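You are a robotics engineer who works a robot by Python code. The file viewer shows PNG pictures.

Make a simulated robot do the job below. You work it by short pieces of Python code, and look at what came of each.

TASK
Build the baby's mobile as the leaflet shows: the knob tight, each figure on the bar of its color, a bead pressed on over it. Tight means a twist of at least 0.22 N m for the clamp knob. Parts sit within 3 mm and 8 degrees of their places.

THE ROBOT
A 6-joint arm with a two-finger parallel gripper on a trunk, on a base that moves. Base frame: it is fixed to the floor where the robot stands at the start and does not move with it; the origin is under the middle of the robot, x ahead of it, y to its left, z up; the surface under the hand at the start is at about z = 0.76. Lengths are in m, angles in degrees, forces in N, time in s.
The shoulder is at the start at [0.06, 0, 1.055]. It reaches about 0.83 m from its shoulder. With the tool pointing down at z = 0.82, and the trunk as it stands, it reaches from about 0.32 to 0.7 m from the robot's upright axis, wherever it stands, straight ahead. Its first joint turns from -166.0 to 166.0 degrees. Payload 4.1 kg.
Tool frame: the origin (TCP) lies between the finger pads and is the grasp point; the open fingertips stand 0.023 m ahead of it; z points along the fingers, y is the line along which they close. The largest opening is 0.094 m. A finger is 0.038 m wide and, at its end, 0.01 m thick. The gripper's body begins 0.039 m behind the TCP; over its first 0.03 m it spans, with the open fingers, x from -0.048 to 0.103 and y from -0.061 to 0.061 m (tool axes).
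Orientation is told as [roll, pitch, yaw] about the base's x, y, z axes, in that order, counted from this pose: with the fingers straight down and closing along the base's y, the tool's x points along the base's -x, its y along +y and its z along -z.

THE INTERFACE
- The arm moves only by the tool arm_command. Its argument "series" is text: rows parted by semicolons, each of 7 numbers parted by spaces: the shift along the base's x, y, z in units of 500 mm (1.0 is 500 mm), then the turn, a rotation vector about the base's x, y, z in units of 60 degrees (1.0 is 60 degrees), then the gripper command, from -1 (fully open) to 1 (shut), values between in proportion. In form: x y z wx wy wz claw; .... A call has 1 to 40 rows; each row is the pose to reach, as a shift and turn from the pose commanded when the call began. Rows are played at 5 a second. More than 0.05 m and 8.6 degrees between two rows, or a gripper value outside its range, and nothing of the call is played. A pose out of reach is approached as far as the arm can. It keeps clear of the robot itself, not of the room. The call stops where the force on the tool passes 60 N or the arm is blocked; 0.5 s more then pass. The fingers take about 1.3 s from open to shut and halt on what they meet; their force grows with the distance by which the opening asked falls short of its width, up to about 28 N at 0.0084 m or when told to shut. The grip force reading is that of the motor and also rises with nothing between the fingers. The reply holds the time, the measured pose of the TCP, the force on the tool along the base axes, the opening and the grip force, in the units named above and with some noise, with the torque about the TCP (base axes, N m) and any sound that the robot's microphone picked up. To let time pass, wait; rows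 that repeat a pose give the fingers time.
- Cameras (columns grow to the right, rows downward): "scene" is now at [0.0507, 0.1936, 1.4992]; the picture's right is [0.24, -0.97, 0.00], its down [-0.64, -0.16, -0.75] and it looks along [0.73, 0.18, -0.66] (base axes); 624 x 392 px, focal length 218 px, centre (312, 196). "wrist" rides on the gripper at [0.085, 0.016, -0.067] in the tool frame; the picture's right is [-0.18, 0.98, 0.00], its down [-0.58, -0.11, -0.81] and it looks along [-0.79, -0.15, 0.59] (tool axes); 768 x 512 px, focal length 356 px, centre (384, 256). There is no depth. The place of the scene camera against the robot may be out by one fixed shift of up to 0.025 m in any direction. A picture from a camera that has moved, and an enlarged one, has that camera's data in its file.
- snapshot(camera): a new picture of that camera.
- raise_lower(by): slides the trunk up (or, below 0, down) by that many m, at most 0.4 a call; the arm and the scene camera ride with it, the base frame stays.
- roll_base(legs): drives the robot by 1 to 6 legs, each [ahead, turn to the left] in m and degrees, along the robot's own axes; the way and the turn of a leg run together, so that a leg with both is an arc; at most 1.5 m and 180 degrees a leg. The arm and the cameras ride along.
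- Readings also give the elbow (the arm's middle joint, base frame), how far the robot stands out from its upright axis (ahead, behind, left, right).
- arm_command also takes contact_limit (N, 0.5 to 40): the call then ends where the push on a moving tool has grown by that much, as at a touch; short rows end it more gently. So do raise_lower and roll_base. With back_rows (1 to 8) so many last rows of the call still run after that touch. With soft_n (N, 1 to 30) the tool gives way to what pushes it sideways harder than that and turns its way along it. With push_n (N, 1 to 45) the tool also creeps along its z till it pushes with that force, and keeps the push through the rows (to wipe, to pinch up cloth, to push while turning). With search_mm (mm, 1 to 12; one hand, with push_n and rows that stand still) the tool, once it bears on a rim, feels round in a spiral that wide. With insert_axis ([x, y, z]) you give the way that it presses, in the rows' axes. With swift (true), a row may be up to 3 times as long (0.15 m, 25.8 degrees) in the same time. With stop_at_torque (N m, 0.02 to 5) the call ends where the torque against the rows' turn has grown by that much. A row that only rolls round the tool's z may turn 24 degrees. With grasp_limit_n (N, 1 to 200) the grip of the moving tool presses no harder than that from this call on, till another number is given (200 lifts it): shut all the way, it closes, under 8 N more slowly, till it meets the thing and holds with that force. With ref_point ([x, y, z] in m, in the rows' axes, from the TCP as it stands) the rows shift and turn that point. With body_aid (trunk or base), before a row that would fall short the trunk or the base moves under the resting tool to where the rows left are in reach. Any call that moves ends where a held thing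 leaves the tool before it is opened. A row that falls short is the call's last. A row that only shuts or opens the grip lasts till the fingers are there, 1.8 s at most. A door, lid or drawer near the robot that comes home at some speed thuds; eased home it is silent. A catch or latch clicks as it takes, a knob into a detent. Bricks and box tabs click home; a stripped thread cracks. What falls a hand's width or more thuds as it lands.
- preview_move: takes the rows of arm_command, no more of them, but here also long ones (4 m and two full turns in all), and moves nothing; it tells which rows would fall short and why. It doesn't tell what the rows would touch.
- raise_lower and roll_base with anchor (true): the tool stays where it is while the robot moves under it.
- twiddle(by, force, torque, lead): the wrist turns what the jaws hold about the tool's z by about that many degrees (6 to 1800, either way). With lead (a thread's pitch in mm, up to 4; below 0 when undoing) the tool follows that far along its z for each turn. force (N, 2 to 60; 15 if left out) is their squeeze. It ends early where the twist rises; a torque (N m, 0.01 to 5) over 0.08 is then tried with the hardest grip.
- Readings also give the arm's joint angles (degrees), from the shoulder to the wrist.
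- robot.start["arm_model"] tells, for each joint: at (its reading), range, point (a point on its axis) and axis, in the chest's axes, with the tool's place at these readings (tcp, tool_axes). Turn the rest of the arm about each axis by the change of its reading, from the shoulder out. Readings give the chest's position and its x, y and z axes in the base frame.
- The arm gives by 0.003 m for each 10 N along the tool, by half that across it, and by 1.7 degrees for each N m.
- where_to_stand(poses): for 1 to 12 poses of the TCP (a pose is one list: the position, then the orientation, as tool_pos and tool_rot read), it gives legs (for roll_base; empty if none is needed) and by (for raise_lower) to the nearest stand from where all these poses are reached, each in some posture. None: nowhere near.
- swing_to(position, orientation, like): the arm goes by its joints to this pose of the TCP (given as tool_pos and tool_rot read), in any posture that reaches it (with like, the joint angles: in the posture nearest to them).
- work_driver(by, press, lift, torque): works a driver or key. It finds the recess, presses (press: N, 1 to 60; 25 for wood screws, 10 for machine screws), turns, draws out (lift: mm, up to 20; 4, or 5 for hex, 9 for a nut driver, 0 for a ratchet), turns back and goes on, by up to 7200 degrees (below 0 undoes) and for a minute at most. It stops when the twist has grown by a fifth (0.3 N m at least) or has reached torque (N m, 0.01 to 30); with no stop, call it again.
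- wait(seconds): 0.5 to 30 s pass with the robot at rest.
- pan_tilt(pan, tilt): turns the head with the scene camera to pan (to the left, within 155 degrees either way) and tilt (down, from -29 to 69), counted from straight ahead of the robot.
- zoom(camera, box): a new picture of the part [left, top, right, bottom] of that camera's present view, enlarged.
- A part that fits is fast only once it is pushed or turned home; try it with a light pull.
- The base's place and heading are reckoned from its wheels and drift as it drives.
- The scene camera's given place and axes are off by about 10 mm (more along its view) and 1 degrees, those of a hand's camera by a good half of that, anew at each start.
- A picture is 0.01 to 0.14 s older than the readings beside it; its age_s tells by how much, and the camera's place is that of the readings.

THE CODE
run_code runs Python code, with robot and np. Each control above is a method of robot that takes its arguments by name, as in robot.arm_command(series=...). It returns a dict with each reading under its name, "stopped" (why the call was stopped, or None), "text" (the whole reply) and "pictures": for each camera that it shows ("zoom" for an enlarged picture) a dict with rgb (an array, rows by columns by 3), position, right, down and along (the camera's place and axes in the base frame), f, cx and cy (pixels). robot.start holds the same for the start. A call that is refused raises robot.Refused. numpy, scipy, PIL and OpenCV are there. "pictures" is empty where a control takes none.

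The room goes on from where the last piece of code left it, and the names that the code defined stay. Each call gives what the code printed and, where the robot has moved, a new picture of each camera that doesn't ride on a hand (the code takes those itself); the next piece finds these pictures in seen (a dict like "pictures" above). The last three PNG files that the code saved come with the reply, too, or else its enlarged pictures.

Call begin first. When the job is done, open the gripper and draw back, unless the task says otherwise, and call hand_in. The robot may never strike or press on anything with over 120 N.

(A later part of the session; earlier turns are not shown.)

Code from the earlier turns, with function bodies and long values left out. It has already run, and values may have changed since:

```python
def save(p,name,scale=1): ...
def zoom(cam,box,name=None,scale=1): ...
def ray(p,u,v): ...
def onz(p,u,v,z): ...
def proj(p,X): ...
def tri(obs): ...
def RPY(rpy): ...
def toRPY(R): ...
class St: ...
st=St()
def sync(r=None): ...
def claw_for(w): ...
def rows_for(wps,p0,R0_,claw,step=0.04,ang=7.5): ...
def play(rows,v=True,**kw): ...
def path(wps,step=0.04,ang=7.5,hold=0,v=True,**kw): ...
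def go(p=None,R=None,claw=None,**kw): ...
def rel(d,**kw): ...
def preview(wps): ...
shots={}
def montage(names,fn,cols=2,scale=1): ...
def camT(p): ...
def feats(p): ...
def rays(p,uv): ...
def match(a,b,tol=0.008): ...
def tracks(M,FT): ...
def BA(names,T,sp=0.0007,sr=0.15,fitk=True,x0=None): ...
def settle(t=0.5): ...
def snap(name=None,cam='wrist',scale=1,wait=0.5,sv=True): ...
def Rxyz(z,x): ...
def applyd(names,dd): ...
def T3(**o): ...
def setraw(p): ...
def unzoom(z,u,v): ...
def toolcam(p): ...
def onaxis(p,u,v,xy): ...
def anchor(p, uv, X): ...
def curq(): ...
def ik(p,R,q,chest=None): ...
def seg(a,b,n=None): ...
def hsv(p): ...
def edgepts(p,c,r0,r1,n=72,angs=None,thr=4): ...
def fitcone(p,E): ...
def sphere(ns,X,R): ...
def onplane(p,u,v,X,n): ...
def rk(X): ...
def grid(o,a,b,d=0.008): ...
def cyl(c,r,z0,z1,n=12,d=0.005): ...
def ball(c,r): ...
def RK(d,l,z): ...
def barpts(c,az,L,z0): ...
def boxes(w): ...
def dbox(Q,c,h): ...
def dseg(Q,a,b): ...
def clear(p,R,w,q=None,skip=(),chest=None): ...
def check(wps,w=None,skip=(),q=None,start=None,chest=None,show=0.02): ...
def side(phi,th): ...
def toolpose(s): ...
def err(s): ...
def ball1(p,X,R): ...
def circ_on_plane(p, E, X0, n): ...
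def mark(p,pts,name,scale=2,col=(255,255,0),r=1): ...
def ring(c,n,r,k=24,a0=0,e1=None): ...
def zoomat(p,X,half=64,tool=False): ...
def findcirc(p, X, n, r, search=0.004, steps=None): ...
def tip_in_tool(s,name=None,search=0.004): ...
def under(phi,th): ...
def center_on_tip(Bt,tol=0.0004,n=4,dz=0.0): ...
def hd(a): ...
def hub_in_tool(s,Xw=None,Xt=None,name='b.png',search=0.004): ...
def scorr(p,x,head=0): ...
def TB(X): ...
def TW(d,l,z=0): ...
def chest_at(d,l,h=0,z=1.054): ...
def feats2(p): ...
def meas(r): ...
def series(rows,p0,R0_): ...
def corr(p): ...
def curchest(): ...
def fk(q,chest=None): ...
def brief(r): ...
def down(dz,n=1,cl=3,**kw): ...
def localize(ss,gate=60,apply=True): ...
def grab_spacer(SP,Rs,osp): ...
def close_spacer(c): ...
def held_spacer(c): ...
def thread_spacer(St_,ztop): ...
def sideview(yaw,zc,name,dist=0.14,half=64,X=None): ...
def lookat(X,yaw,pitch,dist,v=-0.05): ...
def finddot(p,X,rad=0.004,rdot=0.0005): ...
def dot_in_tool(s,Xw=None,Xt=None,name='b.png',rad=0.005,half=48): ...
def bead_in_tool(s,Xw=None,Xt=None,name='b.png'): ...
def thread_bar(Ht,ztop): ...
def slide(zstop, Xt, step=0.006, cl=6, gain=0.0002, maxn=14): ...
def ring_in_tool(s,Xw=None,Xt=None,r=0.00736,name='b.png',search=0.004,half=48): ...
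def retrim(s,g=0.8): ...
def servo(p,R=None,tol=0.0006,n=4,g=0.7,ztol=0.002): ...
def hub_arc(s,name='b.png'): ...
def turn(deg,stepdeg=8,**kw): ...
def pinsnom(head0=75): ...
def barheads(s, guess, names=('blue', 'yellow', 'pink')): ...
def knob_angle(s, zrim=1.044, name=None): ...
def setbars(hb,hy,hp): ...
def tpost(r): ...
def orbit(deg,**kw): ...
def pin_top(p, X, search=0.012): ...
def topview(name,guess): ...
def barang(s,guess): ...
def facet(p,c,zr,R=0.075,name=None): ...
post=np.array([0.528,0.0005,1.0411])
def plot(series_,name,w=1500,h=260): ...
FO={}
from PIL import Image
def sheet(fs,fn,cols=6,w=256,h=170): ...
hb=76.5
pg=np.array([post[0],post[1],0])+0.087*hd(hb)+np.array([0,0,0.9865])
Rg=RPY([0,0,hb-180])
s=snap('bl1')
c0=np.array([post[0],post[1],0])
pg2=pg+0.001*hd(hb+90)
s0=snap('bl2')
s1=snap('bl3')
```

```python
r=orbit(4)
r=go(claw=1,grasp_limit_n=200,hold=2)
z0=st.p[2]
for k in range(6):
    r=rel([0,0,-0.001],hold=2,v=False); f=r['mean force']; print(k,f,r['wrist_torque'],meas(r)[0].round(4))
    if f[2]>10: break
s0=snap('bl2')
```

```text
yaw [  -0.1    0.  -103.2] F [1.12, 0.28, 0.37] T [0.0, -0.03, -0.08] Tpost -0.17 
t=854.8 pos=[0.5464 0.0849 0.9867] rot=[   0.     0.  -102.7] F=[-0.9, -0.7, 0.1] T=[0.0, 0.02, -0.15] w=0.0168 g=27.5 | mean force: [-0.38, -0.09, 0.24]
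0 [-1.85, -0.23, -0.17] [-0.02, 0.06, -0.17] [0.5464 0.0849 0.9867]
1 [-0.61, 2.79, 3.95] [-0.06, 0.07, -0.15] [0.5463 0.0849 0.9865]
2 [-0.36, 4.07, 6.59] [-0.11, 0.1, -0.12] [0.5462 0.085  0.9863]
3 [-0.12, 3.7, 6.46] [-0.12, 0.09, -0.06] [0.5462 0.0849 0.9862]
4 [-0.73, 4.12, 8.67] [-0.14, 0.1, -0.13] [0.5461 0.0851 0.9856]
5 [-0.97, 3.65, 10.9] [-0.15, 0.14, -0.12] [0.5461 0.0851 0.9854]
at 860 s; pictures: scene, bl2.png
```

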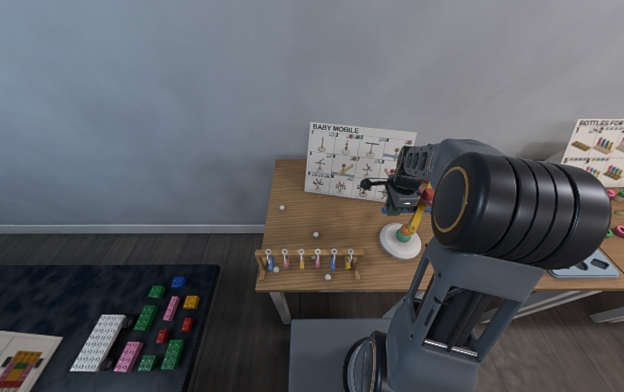

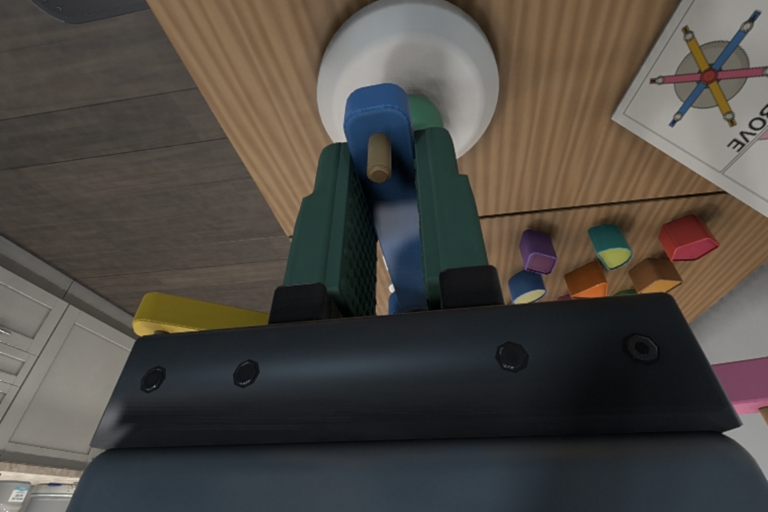

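```python
r=orbit(-2); r=orbit(-2)
s1=snap('bl3')
Image.fromarray(((s1['rgb'].astype(float)+s0['rgb'].astype(float))/2).astype(np.uint8)).resize((1536,1024)).save('a.png')
```

```text
yaw [  -0.2    0.  -104.2] F [-2.39, 4.27, 11.42] T [-0.15, 0.06, 0.11] Tpost 0.40 
yaw [  -0.2    0.2 -106.4] F [-2.8, 3.93, 10.7] T [0.02, 0.05, 0.06] Tpost 0.39
at 861 s; pictures: scene, bl3.png, a.png
```

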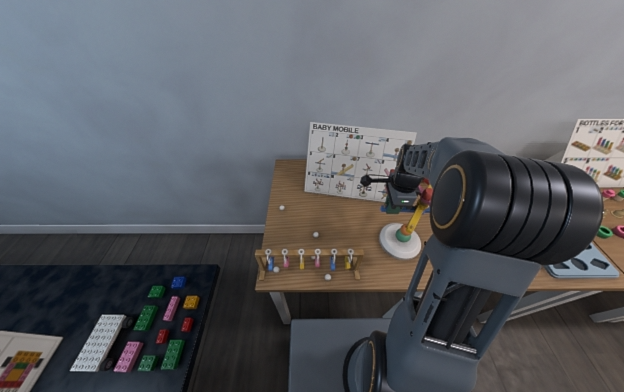

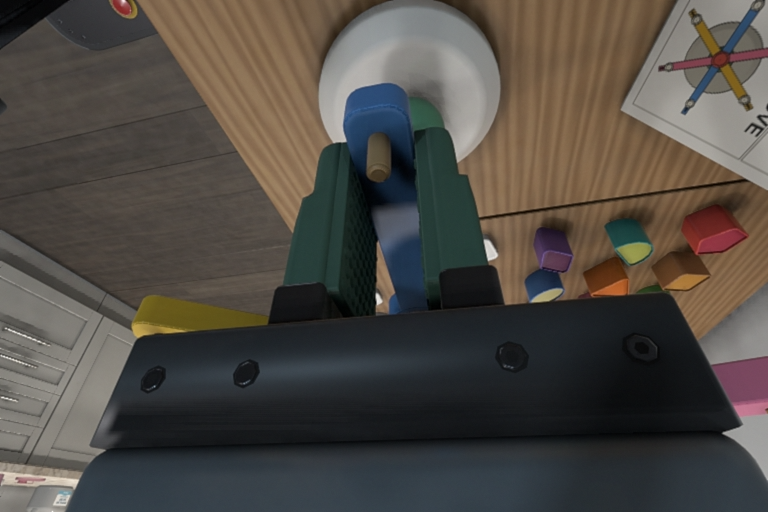

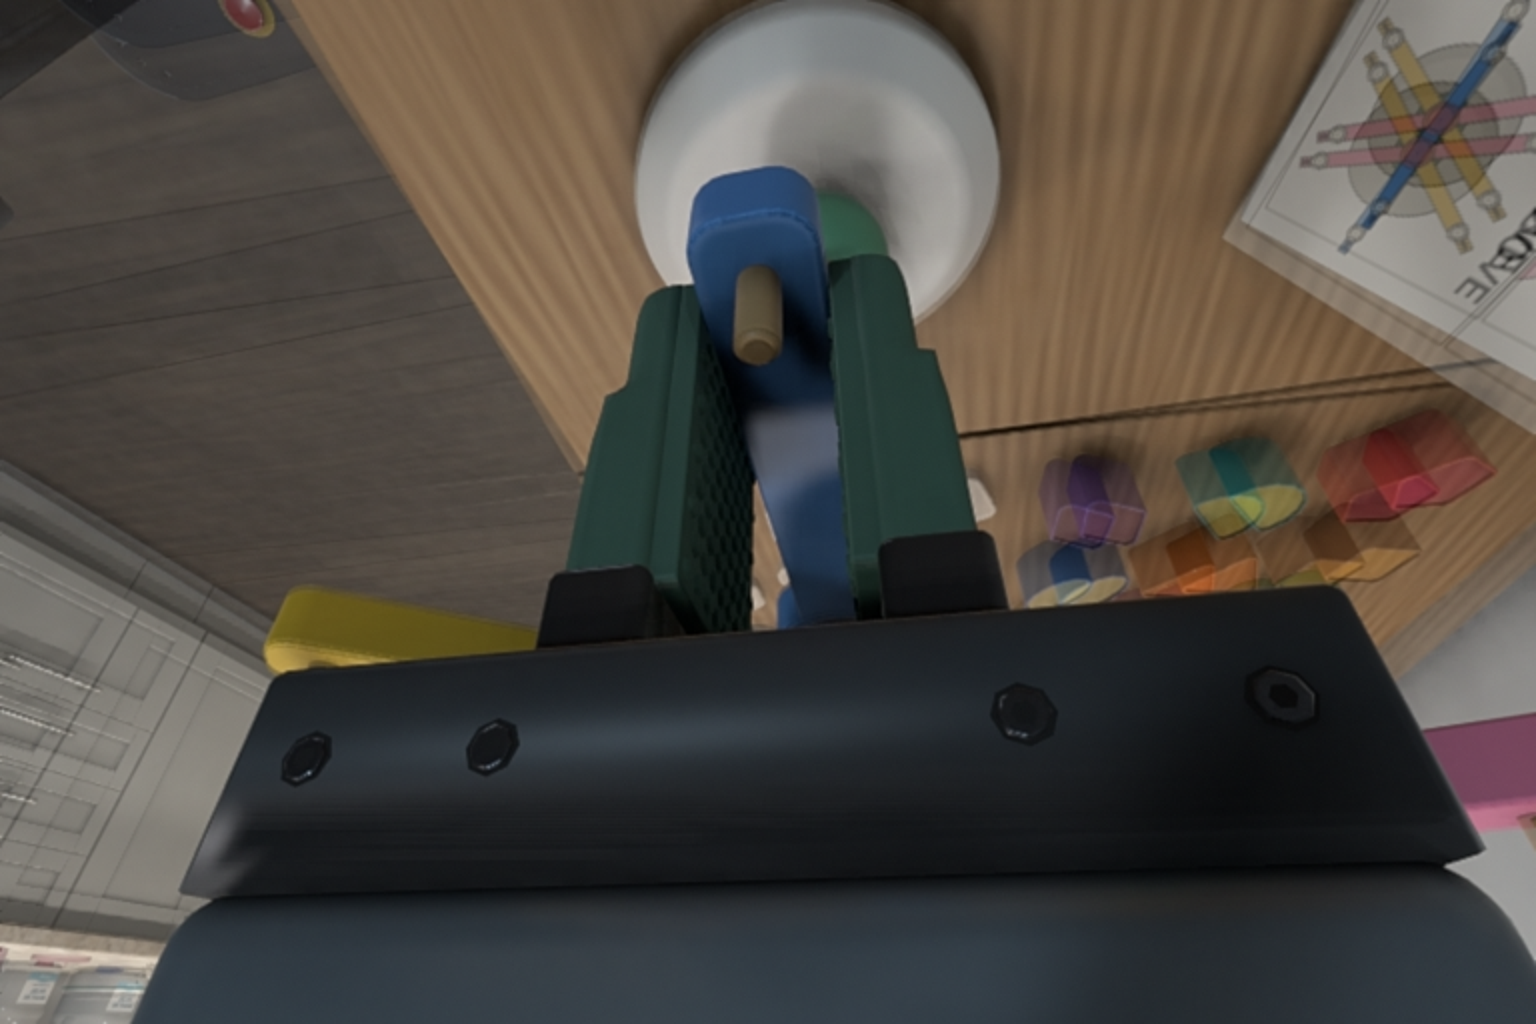

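```python
r=go([st.p[0],st.p[1],z0-0.001],hold=2)
r=go(claw=1,grasp_limit_n=12,hold=2)
r=orbit(3.5)
r=go(claw=claw_for(0.04),hold=3,grasp_limit_n=200)
r=rel([0,0,0.16])
r=go(TW(0.485,0.175,1.20),[0,25,-45],-1,hold=2)
print(topview('top5',(76.5,70.2,66.0)))
```

```text
t=862.1 pos=[0.553  0.0836 0.984 ] rot=[   0.     0.6 -106.6] F=[0.3, 2.7, 0.5] T=[0.14, -0.08, -0.03] w=0.0168 g=28.7 | mean force: [0.29, 2.38, 0.53]
t=862.8 pos=[0.5527 0.0837 0.9844] rot=[   0.     0.5 -106.6] F=[0.4, 2.7, -0.3] T=[0.22, -0.07, 0.03] w=0.0175 g=11.9 | mean force: [0.49, 2.28, 0.37]
yaw [   0.1    0.1 -103.7] F [1.1, 3.01, 1.42] T [-0.05, 0.02, -0.21] Tpost -0.24 
t=865.3 pos=[0.546  0.0841 0.985 ] rot=[   0.1    0.2 -103.7] F=[0.1, -0.1, -0.4] T=[-0.04, -0.03, 0.02] w=0.0404 g=0.0 | mean force: [-0.02, 0.16, 0.0]
t=866.7 pos=[0.5456 0.0837 1.1435] rot=[   0.1    0.3 -103.2] F=[0.2, -0.4, 0.6] T=[0.0, 0.0, -0.01] w=0.0404 g=0.0
t=869.3 pos=[0.5127 0.0424 1.1984] rot=[ -0.1  25.1 -45.3] F=[0.0, -0.2, 0.2] T=[-0.03, -0.03, -0.01] w=0.0941 g=0.2 | mean force: [0.06, -0.01, 0.19]
[76.2, 71.4, 70.1]
at 872 s; pictures: scene, a.png
```

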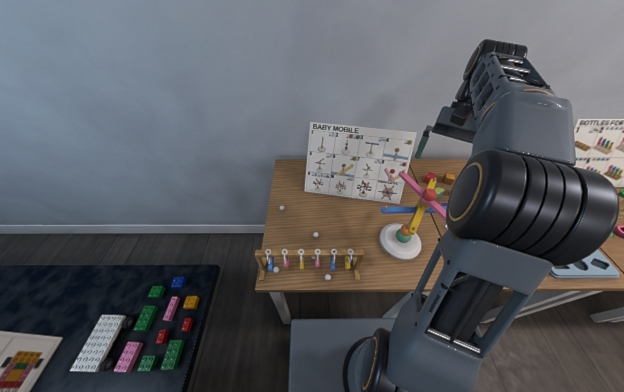

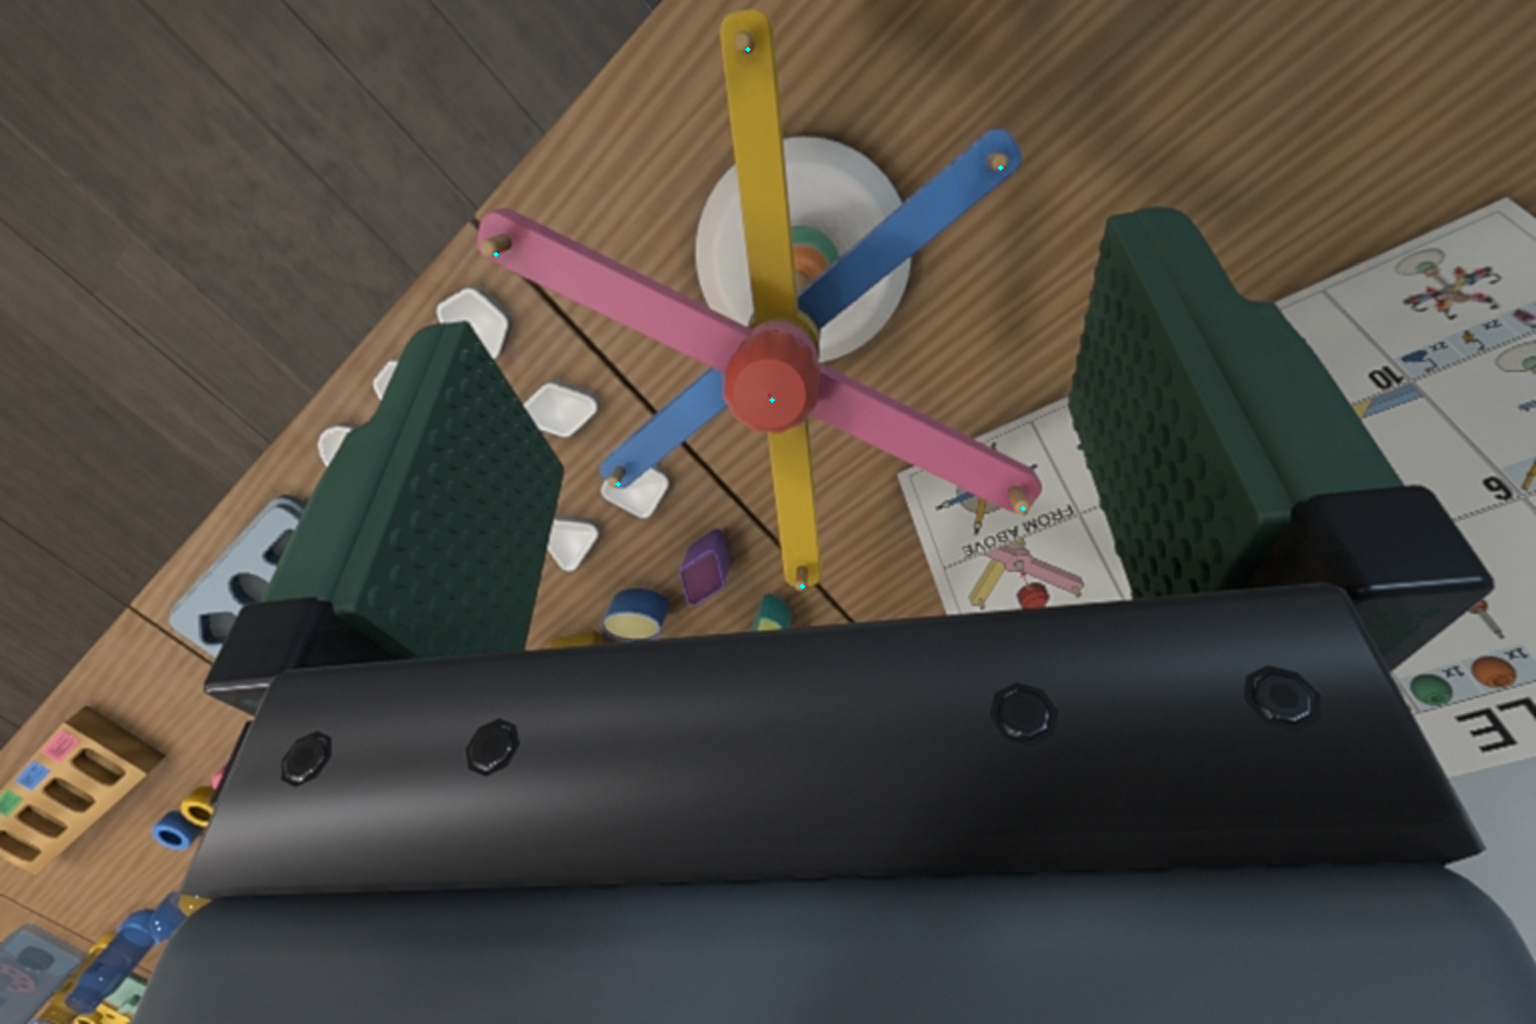

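```python
hb=76.2; setbars(76.2,71.4,70.1)
s=shots['top5']; 
try:
    d=finddot(s,np.array([post[0],post[1],1.051])); print(d)
except Exception as e: print(e)
pg=c0+0.087*hd(hb)+np.array([0,0,0.9865])+0.001*hd(hb+90)+np.array([-0.0005,-0.001,0])
Rg=RPY([0,0,hb-180])
r=go(pg+[0,0,0.17],Rg,claw_for(0.04))
r=go(pg+[0,0,0.04],Rg,hold=2)
r=go(pg,Rg,hold=2,contact_limit=5)
servo(pg,tol=0.001)
r=go(claw=1,grasp_limit_n=12,hold=3)
r=go(claw=1,grasp_limit_n=200,hold=2)
z0=st.p[2]
for k in range(8):
    r=rel([0,0,-0.001],hold=2,v=False); f=r['mean force']; print(k,f,r['wrist_torque'],meas(r)[0].round(4))
    if f[2]>10: break
r=orbit(-2); r=orbit(-1.5)
r=go([st.p[0],st.p[1],z0-0.0005],hold=2)
r=go(claw=claw_for(0.04),hold=3)
r=rel([0,0,0.16])
r=go(TW(0.485,0.175,1.20),[0,25,-45],-1,hold=2)
print(topview('top6',(73.5,70.5,70.0)))
```

```text
(array([384.8965, 197.8092]), np.float32(0.05958414))
t=874.1 pos=[0.5446 0.0831 1.1565] rot=[   0.4    0.3 -103.8] F=[0.6, 0.0, -0.1] T=[0.0, -0.02, 0.01] w=0.0399 g=0.0
t=875.4 pos=[0.5452 0.0838 1.0239] rot=[   0.4    0.4 -103.7] F=[0.2, 0.7, 0.2] T=[0.0, 0.0, -0.03] w=0.0399 g=0.1 | mean force: [0.25, -0.23, -0.57]
t=877.6 pos=[0.5446 0.0828 0.9838] rot=[   0.4    0.4 -103.7] F=[-0.1, 1.1, 0.1] T=[-0.01, 0.0, 0.02] w=0.0399 g=0.1 | mean force: [0.28, 0.1, -0.22]
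servo err [2.6  1.45 2.82]
servo err [0.23 0.24 0.04]
t=881.6 pos=[0.5462 0.0842 0.9869] rot=[   0.1    0.4 -104. ] F=[-0.5, 0.0, -0.8] T=[-0.01, 0.0, 0.05] w=0.0173 g=10.2 | mean force: [0.05, -0.12, -0.02]
t=882.3 pos=[0.5462 0.0842 0.9869] rot=[   0.1    0.4 -104. ] F=[0.2, -0.8, -1.0] T=[0.02, -0.04, -0.01] w=0.017 g=27.7 | mean force: [0.24, -0.11, -0.11]
0 [0.0, -0.23, 0.13] [0.0, -0.03, 0.0] [0.5462 0.0842 0.9869]
1 [0.4, -0.08, 2.69] [-0.02, 0.06, -0.01] [0.5462 0.0842 0.9868]
2 [-1.75, 0.99, 5.36] [-0.13, 0.09, -0.06] [0.548  0.0835 0.986 ]
3 [-2.37, 1.19, 7.76] [-0.13, 0.07, -0.17] [0.5483 0.0835 0.9858]
4 [-2.87, 1.75, 9.74] [-0.15, 0.12, -0.21] [0.5484 0.0835 0.9856]
5 [-0.59, 1.36, 9.72] [-0.19, 0.09, -0.1] [0.5483 0.0835 0.9856]
6 [-0.07, 1.16, 10.98] [-0.18, 0.14, -0.11] [0.5469 0.0838 0.9855]
yaw [   0.2    0.1 -106. ] F [-4.57, 1.38, 10.76] T [0.04, 0.06, -0.01] Tpost 0.40 
yaw [   0.     0.1 -107.6] F [-5.45, 3.02, 12.79] T [-0.14, 0.15, -0.16] Tpost 0.37 
t=889.5 pos=[0.5513 0.0828 0.9849] rot=[  -0.1    0.8 -107.4] F=[-1.9, 4.1, -0.2] T=[0.06, -0.06, -0.07] w=0.017 g=28.2 | mean force: [0.46, 3.89, 0.3]
t=891.1 pos=[0.5526 0.0803 0.9869] rot=[  -0.1    0.4 -107.5] F=[-1.1, 0.6, 0.4] T=[-0.01, -0.03, 0.0] w=0.0401 g=0.0 | mean force: [-0.07, 0.79, -0.46]
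t=892.5 pos=[0.5522 0.0822 1.1494] rot=[  -0.1    0.4 -107.5] F=[0.0, -0.1, 0.4] T=[0.01, -0.01, 0.03] w=0.0401 g=0.1
t=895.0 pos=[0.5144 0.0427 1.1977] rot=[  0.   25.4 -45.2] F=[0.4, 0.1, 1.2] T=[0.02, 0.02, 0.0] w=0.0941 g=0.0 | mean force: [-0.01, 0.1, 0.36]
[72.5, 68.8, 68.6]
at 897 s; pictures: scene, a.png
```

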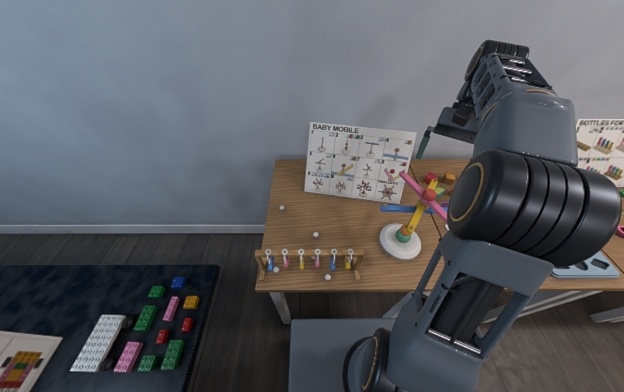

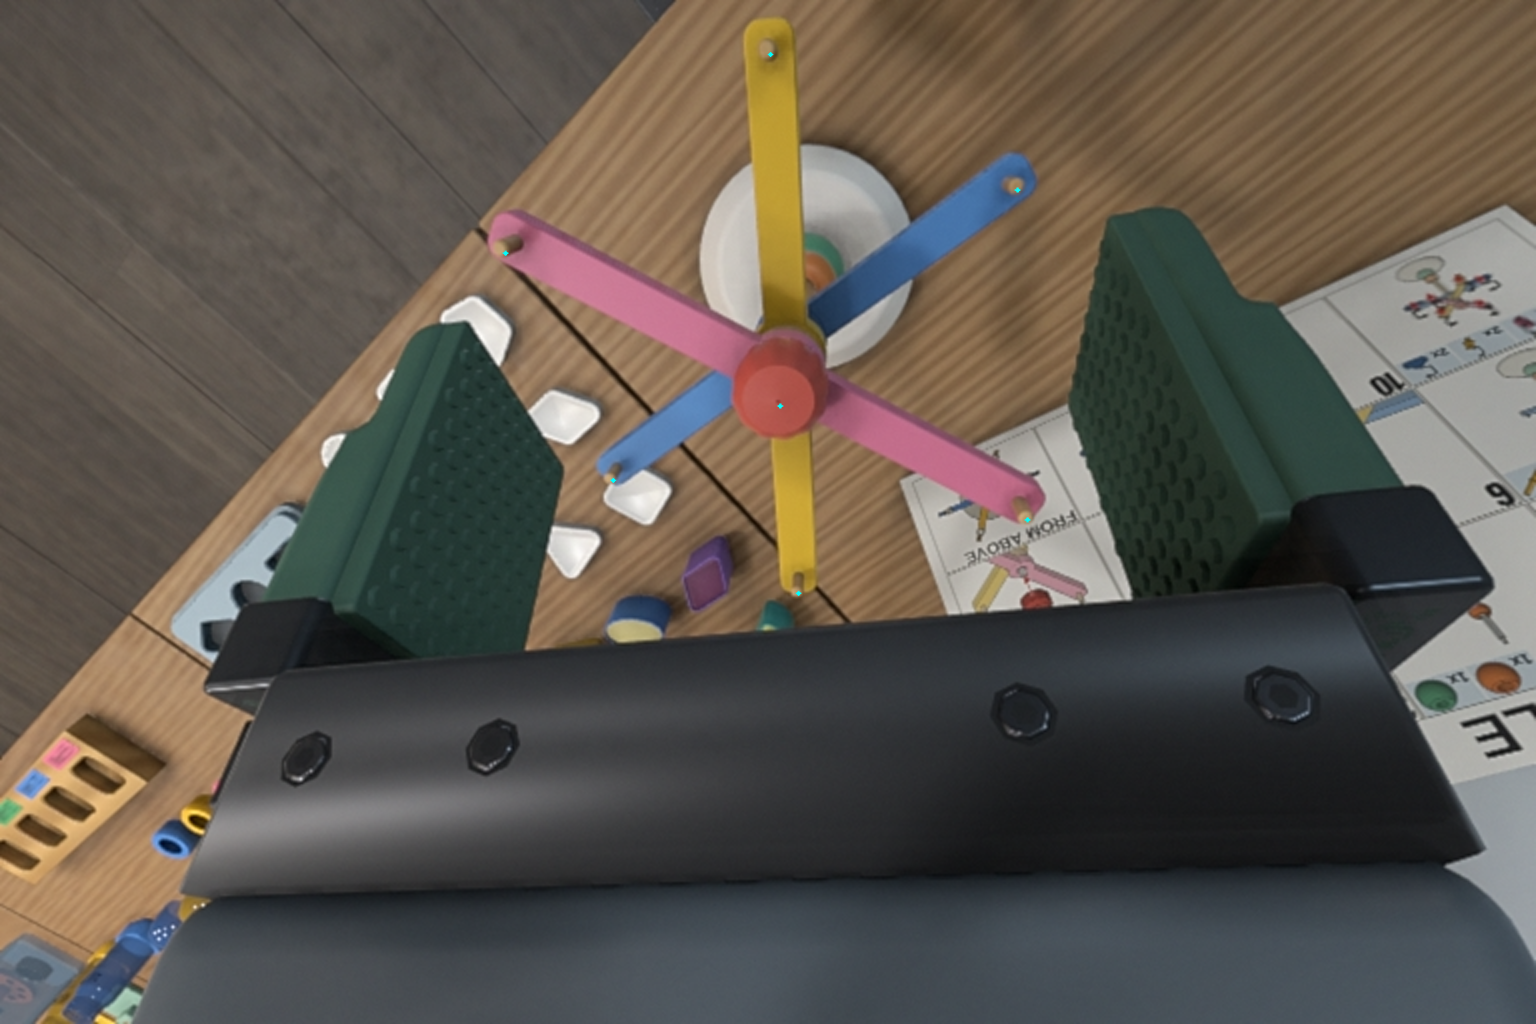

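```python
setbars(72.5,68.8,68.6)
s=shots['top6']
uv,_=finddot(s,np.array([post[0],post[1],1.051])); Xd=onz(s,uv[0],uv[1],1.051); print(Xd)
r=go([post[0],post[1],1.15],[0,0,0],claw_for(0.06),hold=2)
r=go([post[0],post[1],1.0568+0.025],[0,0,0],hold=2)
s=snap('kk0')
uv,_=finddot(s,np.array([post[0],post[1],1.051])); Xd2=onz(s,uv[0],uv[1],1.051); print(Xd2,err(s))
z=zoomat(s,np.array([post[0],post[1],1.043]),half=80); shots['kkz0']=z; save(z,'a.png')
```

```text
[0.5265 0.0014 1.051 ]
t=899.2 pos=[ 0.5266 -0.0013  1.151 ] rot=[-0.1  0.   0.2] F=[0.7, -0.6, -0.8] T=[-0.02, -0.02, 0.0] w=0.0603 g=0.1 | mean force: [0.11, -0.07, -0.19]
t=900.2 pos=[0.5261 0.     1.0813] rot=[0.  0.1 0.1] F=[0.0, -0.2, 0.7] T=[0.0, 0.0, 0.0] w=0.0603 g=0.1 | mean force: [0.38, -0.41, -0.73]
[0.5267 0.001  1.051 ] [-1.36 -1.24 -0.36 -0.13 -0.06  0.07]
at 901 s; pictures: scene, kk0.png, a.png
```

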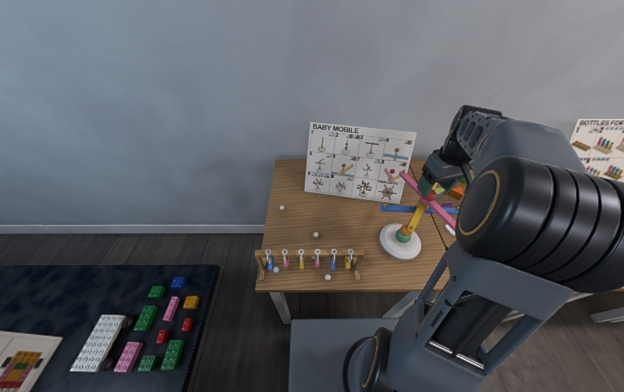

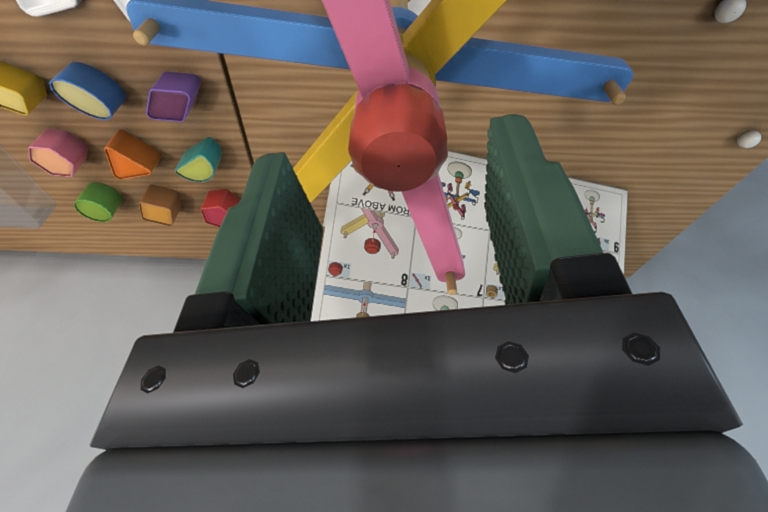

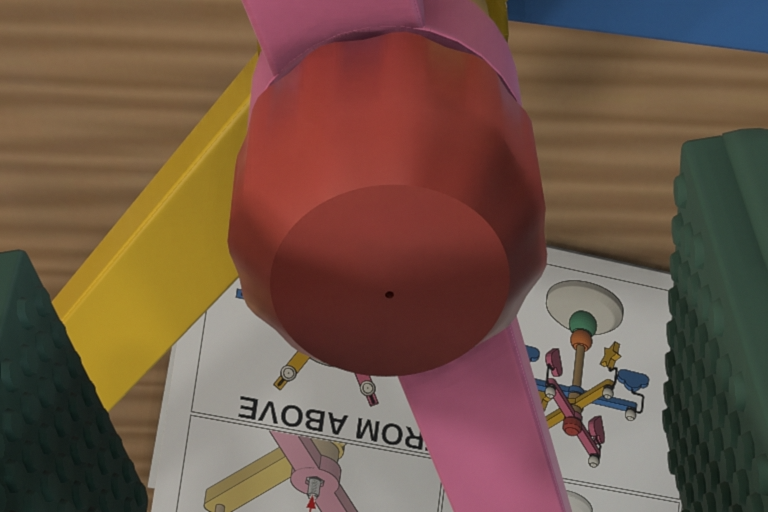

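```python
post=np.array([0.5267,0.0011,1.0411]); c0=np.array([post[0],post[1],0])
pk=np.array([post[0],post[1],1.0580])
r=go(pk+[0.001,0.001,0],[0,0,10],hold=2)
servo(pk,tol=0.0007,ztol=0.001)
r=go(claw=1,grasp_limit_n=200,hold=4)
s0=snap('kk1',sv=False); z0_=zoomat(s0,np.array([post[0],post[1],1.040]),half=90); save(z0_,'a.png')
for k in range(7):
    r=rel([0,0,-0.001],hold=2,v=False); f=r['mean force']; print(k,f,r['wrist_torque'],meas(r)[0].round(4))
    if f[2]>16: break
for k in range(5):
    r=turn(-3,stepdeg=3,hold=2) if False else go(st.p,RPY([0,0,toRPY(st.R)[2]-3]),hold=2,v=False)
    print(k,toRPY(meas(r)[1]).round(1),r['mean force'],r['wrist_torque'],meas(r)[0].round(4),r['width'])
s1=snap('kk2',sv=False); z1_=zoomat(s1,np.array([post[0],post[1],1.040]),half=90); save(z1_,'b.png')
```

```text
t=901.5 pos=[0.5271 0.0033 1.0578] rot=[-0.2 -0.1 10.2] F=[0.2, 0.7, -0.4] T=[-0.02, 0.0, 0.02] w=0.0603 g=0.0 | mean force: [-0.51, -0.26, -0.02]
servo err [-0.47 -1.98 -0.21]
servo err [0.1  0.36 0.28]
t=904.8 pos=[0.5262 0.0004 1.057 ] rot=[-0.3  0.1 10.1] F=[0.1, 3.0, -0.2] T=[-0.05, -0.01, 0.05] w=0.0346 g=28.1 | mean force: [-0.55, 1.23, 0.12]
0 [-2.36, 2.17, 0.1] [-0.13, 0.04, 0.11] [0.5263 0.0004 1.057 ]
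1 [-2.51, 3.42, 3.77] [-0.03, 0.1, 0.11] [0.5264 0.0002 1.057 ]
2 [-1.83, 3.87, 6.47] [0.03, 0.09, 0.11] [0.5264 0.0003 1.0569]
3 [-2.02, 4.04, 8.06] [0.07, 0.05, 0.08] [0.5263 0.0004 1.0569]
4 [-2.17, 4.15, 11.88] [0.07, 0.05, 0.13] [0.5263 0.0004 1.0569]
5 [-2.41, 4.06, 12.81] [0.09, 0.09, 0.11] [0.5263 0.0004 1.0568]
6 [-2.45, 4.08, 12.47] [0.1, 0.08, 0.07] [0.5263 0.0004 1.0568]
0 [-0.2 -0.2  7.6] [0.45, 3.57, 12.86] [0.09, 0.03, 0.19] [0.5263 0.0004 1.0567] 0.0343
1 [-0.1 -0.4  4.6] [-0.14, 3.08, 12.39] [0.09, -0.01, 0.23] [0.5278 0.0018 1.0569] 0.0344
2 [ 0.  -0.3  1.5] [-0.62, 5.51, 11.74] [0.11, 0.04, 0.21] [0.5288 0.0005 1.0563] 0.0344
3 [ 0.1 -0.5 -1.3] [1.58, 3.6, 10.27] [0.1, -0.05, 0.28] [0.5276 0.0003 1.0559] 0.0346
4 [ 0.2 -0.6 -4.3] [0.99, 4.71, 9.41] [0.1, -0.01, 0.21] [0.5278 0.0001 1.0554] 0.0348
at 914 s; pictures: scene, a.png, b.png
```

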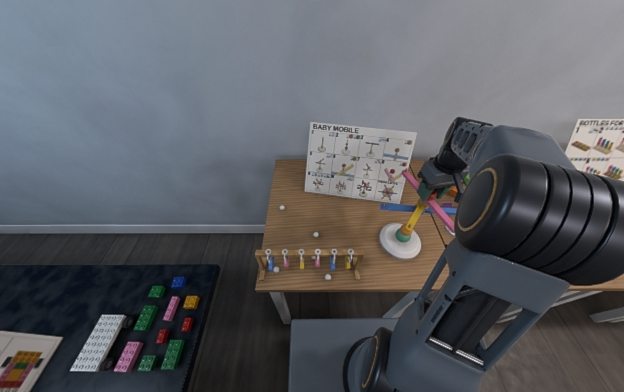

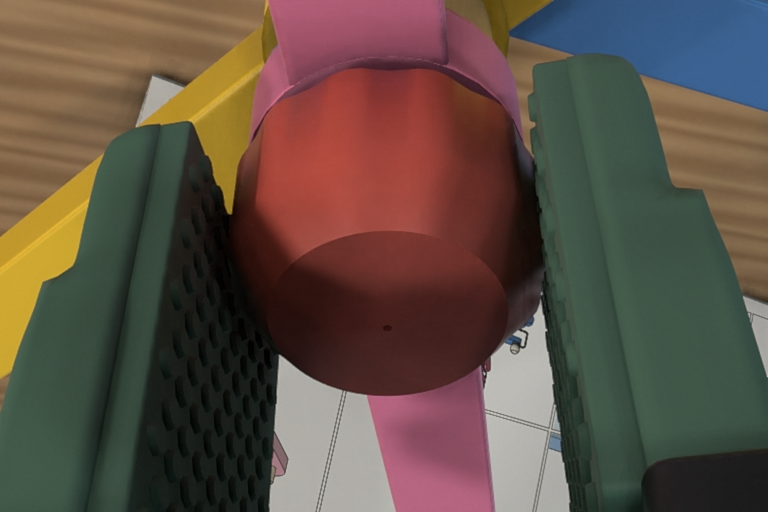

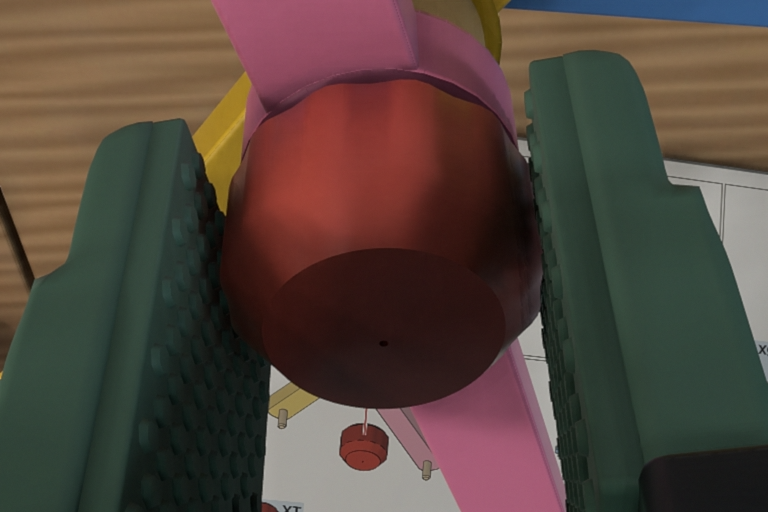

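```python
r=rel([0,0,0.004],hold=1)
r=go(claw=claw_for(0.044),hold=3)
r=go([post[0],post[1],1.066],hold=1)
r=go([post[0],post[1],1.066],[0,0,-66],hold=2)
servo(np.array([post[0],post[1],1.060]),tol=0.0007)
s=snap('kk3',sv=False); uv,_=finddot(s,np.array([post[0],post[1],1.051])); Xd2=onz(s,uv[0],uv[1],1.051); print(Xd2,err(s))
z0_=zoomat(s,np.array([post[0],post[1],1.040]),half=100); save(z0_,'a.png')
```

```text
t=914.7 pos=[0.5278 0.0001 1.0554] rot=[ 0.2 -0.7 -4.4] F=[2.8, 3.0, 2.7] T=[-0.01, -0.09, 0.23] w=0.0348 g=27.9
t=916.1 pos=[ 0.5259 -0.001   1.0543] rot=[-0.1 -0.2 -4.9] F=[-0.2, -0.4, -0.1] T=[0.01, -0.01, 0.01] w=0.0438 g=0.0 | mean force: [0.63, 0.56, 0.37]
t=916.7 pos=[0.5262 0.0003 1.0671] rot=[-0.1 -0.2 -4.9] F=[0.1, -0.4, 0.4] T=[0.0, 0.01, -0.01] w=0.0438 g=0.0
t=918.9 pos=[ 0.5279 -0.0007  1.0657] rot=[  0.1  -0.4 -66.1] F=[-0.1, 0.7, -0.9] T=[-0.02, -0.02, 0.02] w=0.0438 g=0.1 | mean force: [0.19, -0.38, 0.08]
servo err [-1.    1.37 -6.11]
servo err [-0.54 -0.93 -0.66]
servo err [ 0.03 -1.17 -0.33]
servo err [-0.12  0.09 -0.47]
[0.5274 0.0003 1.051 ] [ 1.19  0.41 -0.56 -0.34 -0.23  0.14]
at 923 s; pictures: scene, a.png
```

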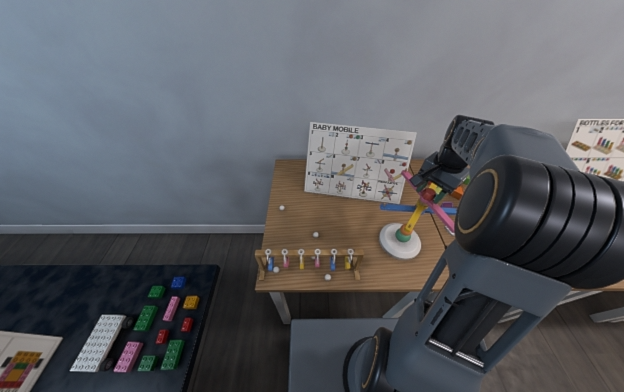

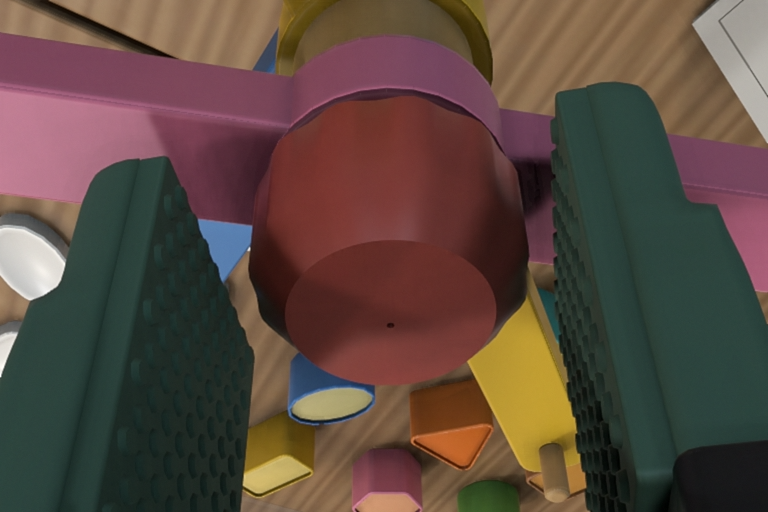

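```python
shots['kkz3']=z0_; pref=st.p.copy(); Rref=st.R.copy()
r=go(claw=claw_for(0.039),hold=2)
r=rel([0,0,-0.014],contact_limit=3,hold=0)
print(r['stopped'])
sync(r)
for k in range(12):
    r=rel([0,0,-0.001],hold=1,v=False); f=r['contact_force']; print(k,f,r['wrist_torque'],meas(r)[0].round(4))
    if f[2]>19: break
def tstep(d,hold=0):
    r=go(st.p,RPY([0,0,toRPY(st.R)[2]+d]),hold=hold,v=False)
    print(toRPY(meas(r)[1]).round(1),r['contact_force'],r['wrist_torque'],meas(r)[0].round(4),r['width'],r['stopped'] or '', [l for l in r['text'].split('\n') if 'sound' in l.lower() or 'crack' in l.lower()])
    return r
for k in range(2): r=tstep(-3)
r=go(claw=1,hold=4)
for k in range(5): r=tstep(-4)
```

```text
t=923.9 pos=[0.5278 0.0009 1.0601] rot=[  0.1  -0.4 -65.9] F=[-0.7, 0.6, 0.0] T=[-0.01, 0.0, 0.0] w=0.0385 g=0.0 | mean force: [0.02, -0.08, -0.04]
t=925.2 pos=[0.5258 0.     1.0508] rot=[  0.   -0.4 -65.9] F=[0.0, -0.1, 1.2] T=[0.0, 0.03, 0.05] w=0.0385 g=0.1 | stopped in row 1: the force on the tool changed by as much as was asked; the commanded pose now lies on the row's line, as far along as the tool got
stopped in row 1: the force on the tool changed by as much as was asked; the commanded pose now lies on the row's line, as far along as the tool got
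0 [0.2, -0.1, 3.1] [-0.03, 0.08, 0.04] [ 0.5257 -0.0001  1.0508]
1 [0.5, -1.0, 4.5] [-0.02, 0.11, 0.03] [ 0.5257 -0.0002  1.0507]
2 [0.8, -0.7, 5.0] [0.03, 0.15, 0.04] [ 0.5258 -0.0003  1.0507]
3 [0.9, -0.6, 7.3] [0.04, 0.14, 0.04] [ 0.5258 -0.0003  1.0507]
4 [-0.3, 0.3, 9.6] [0.08, 0.15, 0.1] [ 0.5258 -0.0003  1.0507]
5 [2.4, 0.1, 10.8] [0.02, 0.17, 0.07] [ 0.5257 -0.0003  1.0507]
6 [2.8, -3.0, 16.4] [0.03, 0.21, 0.08] [ 0.5257 -0.0002  1.0507]
7 [3.0, -1.0, 17.7] [0.14, 0.29, 0.1] [ 0.5257 -0.0002  1.0507]
8 [2.6, -2.7, 18.8] [0.05, 0.32, 0.14] [ 0.5257 -0.0002  1.0507]
9 [2.7, -0.1, 21.7] [0.16, 0.31, 0.12] [ 0.5257 -0.0002  1.0507]
[  0.   -0.1 -68. ] [0.7, -0.9, 21.9] [0.06, 0.07, 0.36] [ 0.5256 -0.0004  1.0506] 0.0393  []
[ -0.   -0.3 -71.3] [2.2, -3.6, 22.2] [0.12, 0.25, 0.29] [ 0.5271 -0.001   1.0502] 0.0397  []
t=932.6 pos=[ 0.5279 -0.0011  1.0506] rot=[  0.    0.  -71.4] F=[6.3, -1.6, 22.7] T=[-0.05, 0.12, 0.19] w=0.0351 g=28.3 | mean force: [5.19, -2.18, 21.27]
[  0.   -0.2 -74.7] [1.7, -2.8, 23.3] [0.04, 0.35, 0.52] [ 0.5273 -0.0011  1.0495] 0.0351  []
[  0.   -0.1 -78.4] [0.2, -3.4, 23.3] [-0.04, 0.33, 0.79] [ 0.5269 -0.0011  1.0495] 0.0351  []
[  0.   -0.2 -81.9] [0.2, -1.4, 21.4] [0.03, 0.29, 0.78] [ 0.5268 -0.0011  1.0495] 0.0351  []
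[  0.   -0.1 -86.1] [-2.1, -0.2, 22.0] [-0.04, 0.27, 0.69] [ 0.5269 -0.0013  1.0492] 0.0351  []
[  0.   0. -90.] [0.7, -0.5, 21.9] [0.01, 0.3, 0.79] [ 0.5269 -0.0013  1.0492] 0.0351  []
at 935 s; pictures: scene
```

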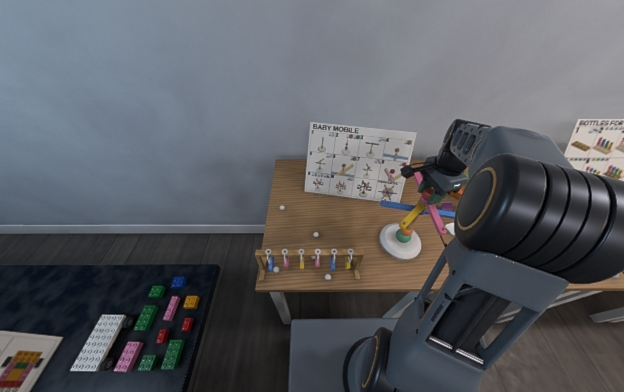

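```python
r=rel([0,0,0.008],hold=1)
r=go(claw=claw_for(0.046),hold=3)
r=rel([0,0,0.012],hold=1)
r=go([post[0],post[1],1.060],[0,0,-66-16],hold=2)
s=snap('kk4',sv=False); uv,_=finddot(s,np.array([post[0],post[1],1.051])); Xd2=onz(s,uv[0],uv[1],1.051); print(Xd2,err(s))
z1_=zoomat(s,np.array([post[0],post[1],1.040]),half=100); save(z1_,'b.png')
r=rel([0,0,0.09])
r=go(TW(0.485,0.175,1.20),[0,25,-45],-1,hold=2)
print(topview('top7',(56,53,53)))
```

```text
t=935.9 pos=[ 0.5269 -0.0014  1.0492] rot=[  0.    0.1 -91.3] F=[0.2, 0.0, 2.4] T=[-0.16, 0.13, 0.39] w=0.0351 g=27.8
t=937.0 pos=[ 0.5267 -0.0015  1.0492] rot=[  0.    0.  -91.8] F=[0.5, -1.3, 3.0] T=[0.01, 0.03, 0.1] w=0.046 g=0.1 | mean force: [-0.14, -0.08, 2.27]
t=937.6 pos=[ 0.5259 -0.0014  1.0604] rot=[  0.    0.1 -91.9] F=[-0.2, 0.5, -0.1] T=[0.01, 0.0, 0.0] w=0.046 g=0.1
t=938.5 pos=[ 0.5271 -0.0003  1.0587] rot=[  0.1   0.1 -81.9] F=[-0.2, 0.1, -0.6] T=[0.04, 0.01, 0.03] w=0.046 g=0.0 | mean force: [-0.26, -0.12, -0.16]
[0.5267 0.0008 1.051 ] [ 0.43 -0.8  -1.14  0.13 -0.06 -0.06]
t=940.1 pos=[0.5281 0.0014 1.1532] rot=[  0.1   0.  -82. ] F=[0.8, 0.3, 0.0] T=[0.06, 0.03, 0.0] w=0.046 g=0.0
t=942.0 pos=[0.5158 0.0434 1.1997] rot=[  0.1  25.  -45. ] F=[0.4, -0.2, 0.0] T=[0.0, 0.02, 0.02] w=0.094 g=0.0 | mean force: [-0.31, 0.0, 0.05]
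[66.5, 64.9, 57.7]
at 945 s; pictures: scene, b.png, a.png
```

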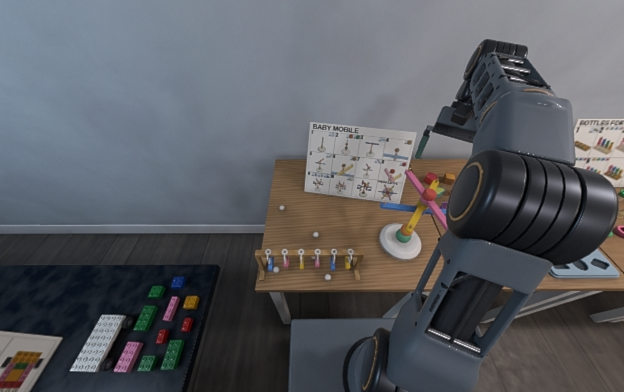

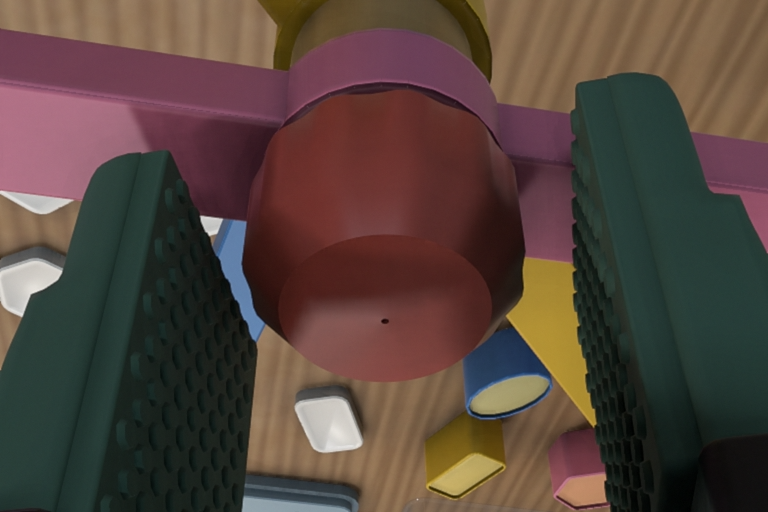

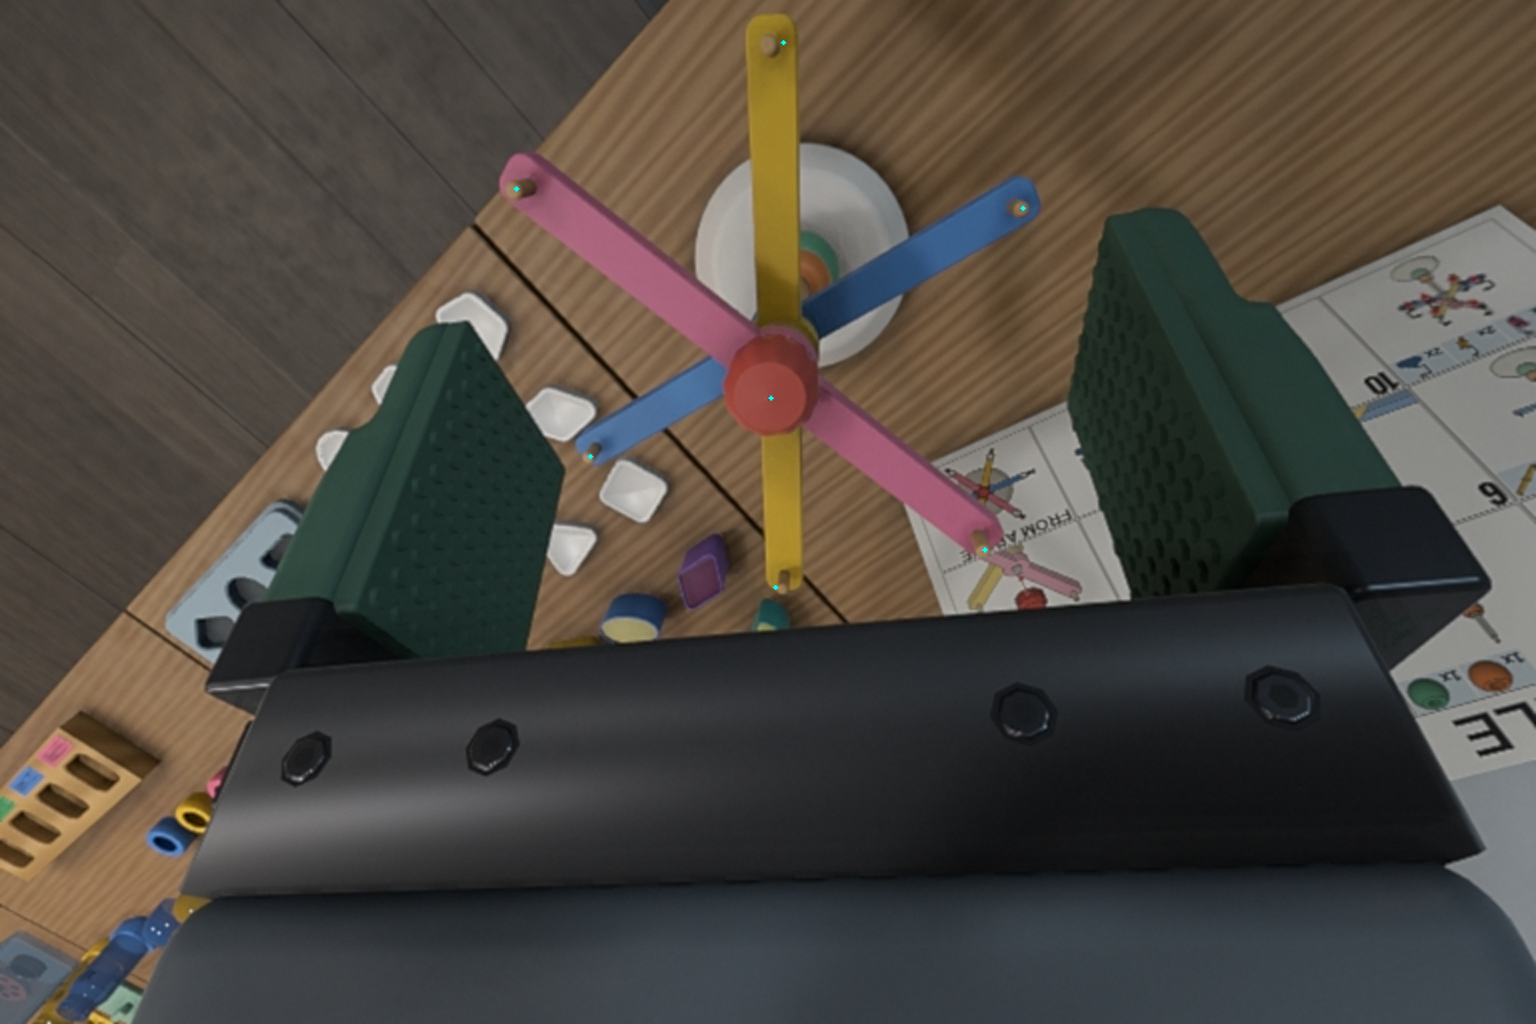

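```python
print(barang(shots['top7'],(66.5,67.5,57.7)))
for z,pts in [(shots['kkz3'],[(0,35),(290,72),(500,108),(768,147)]),(z1_,[(0,30),(288,70),(500,103),(768,140)])]:
    X=[onz(z,u,v,1.0158) for u,v in pts]; d=X[-1]-X[0]; print(np.degrees(np.arctan2(d[1],d[0])), np.round(X,4))
for z,pts in [(shots['kkz3'],[(0,87),(280,127),(500,163),(768,205)]),(z1_,[(0,82),(280,124),(515,158),(768,190)])]:
    X=[onz(z,u,v,1.0268) for u,v in pts]; d=X[-1]-X[0]; print(np.degrees(np.arctan2(d[1],d[0])), np.round(X,4))
print(FO.keys())
import dis
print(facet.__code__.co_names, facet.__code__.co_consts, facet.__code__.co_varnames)
```

```text
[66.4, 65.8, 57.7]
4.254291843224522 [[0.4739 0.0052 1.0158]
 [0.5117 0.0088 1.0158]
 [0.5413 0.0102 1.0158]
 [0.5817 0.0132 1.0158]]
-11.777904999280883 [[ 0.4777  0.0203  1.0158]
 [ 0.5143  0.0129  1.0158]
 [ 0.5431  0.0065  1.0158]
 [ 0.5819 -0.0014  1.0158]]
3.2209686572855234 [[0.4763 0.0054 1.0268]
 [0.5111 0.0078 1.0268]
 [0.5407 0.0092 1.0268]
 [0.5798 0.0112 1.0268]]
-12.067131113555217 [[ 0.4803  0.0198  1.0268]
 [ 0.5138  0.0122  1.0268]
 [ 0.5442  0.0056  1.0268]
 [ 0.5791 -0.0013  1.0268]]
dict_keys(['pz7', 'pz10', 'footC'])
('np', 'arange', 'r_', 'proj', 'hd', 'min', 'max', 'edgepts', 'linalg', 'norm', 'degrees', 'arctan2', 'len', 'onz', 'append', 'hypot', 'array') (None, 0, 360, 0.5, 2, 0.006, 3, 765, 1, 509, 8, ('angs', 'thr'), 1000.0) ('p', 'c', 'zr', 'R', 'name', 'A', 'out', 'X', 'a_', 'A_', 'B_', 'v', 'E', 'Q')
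at 945 s; pictures: none, as the robot has not moved
```

```python
g=(66.4,66.5,57.7)
for k in range(3):
    r=robot.wait(seconds=4); st.last=r
    s=snap('top8',sv=False)
    g=barang(s,g); g=barang(s,g); print(r['time_s'],g)
print(topview('top8',g))
```

```text
948.6 [66.8, 67.3, 59.3]
953.1 [66.8, 67.1, 59.3]
957.6 [66.8, 67.3, 59.3]
[67.0, 68.0, 59.6]
at 961 s; pictures: scene, a.png
```

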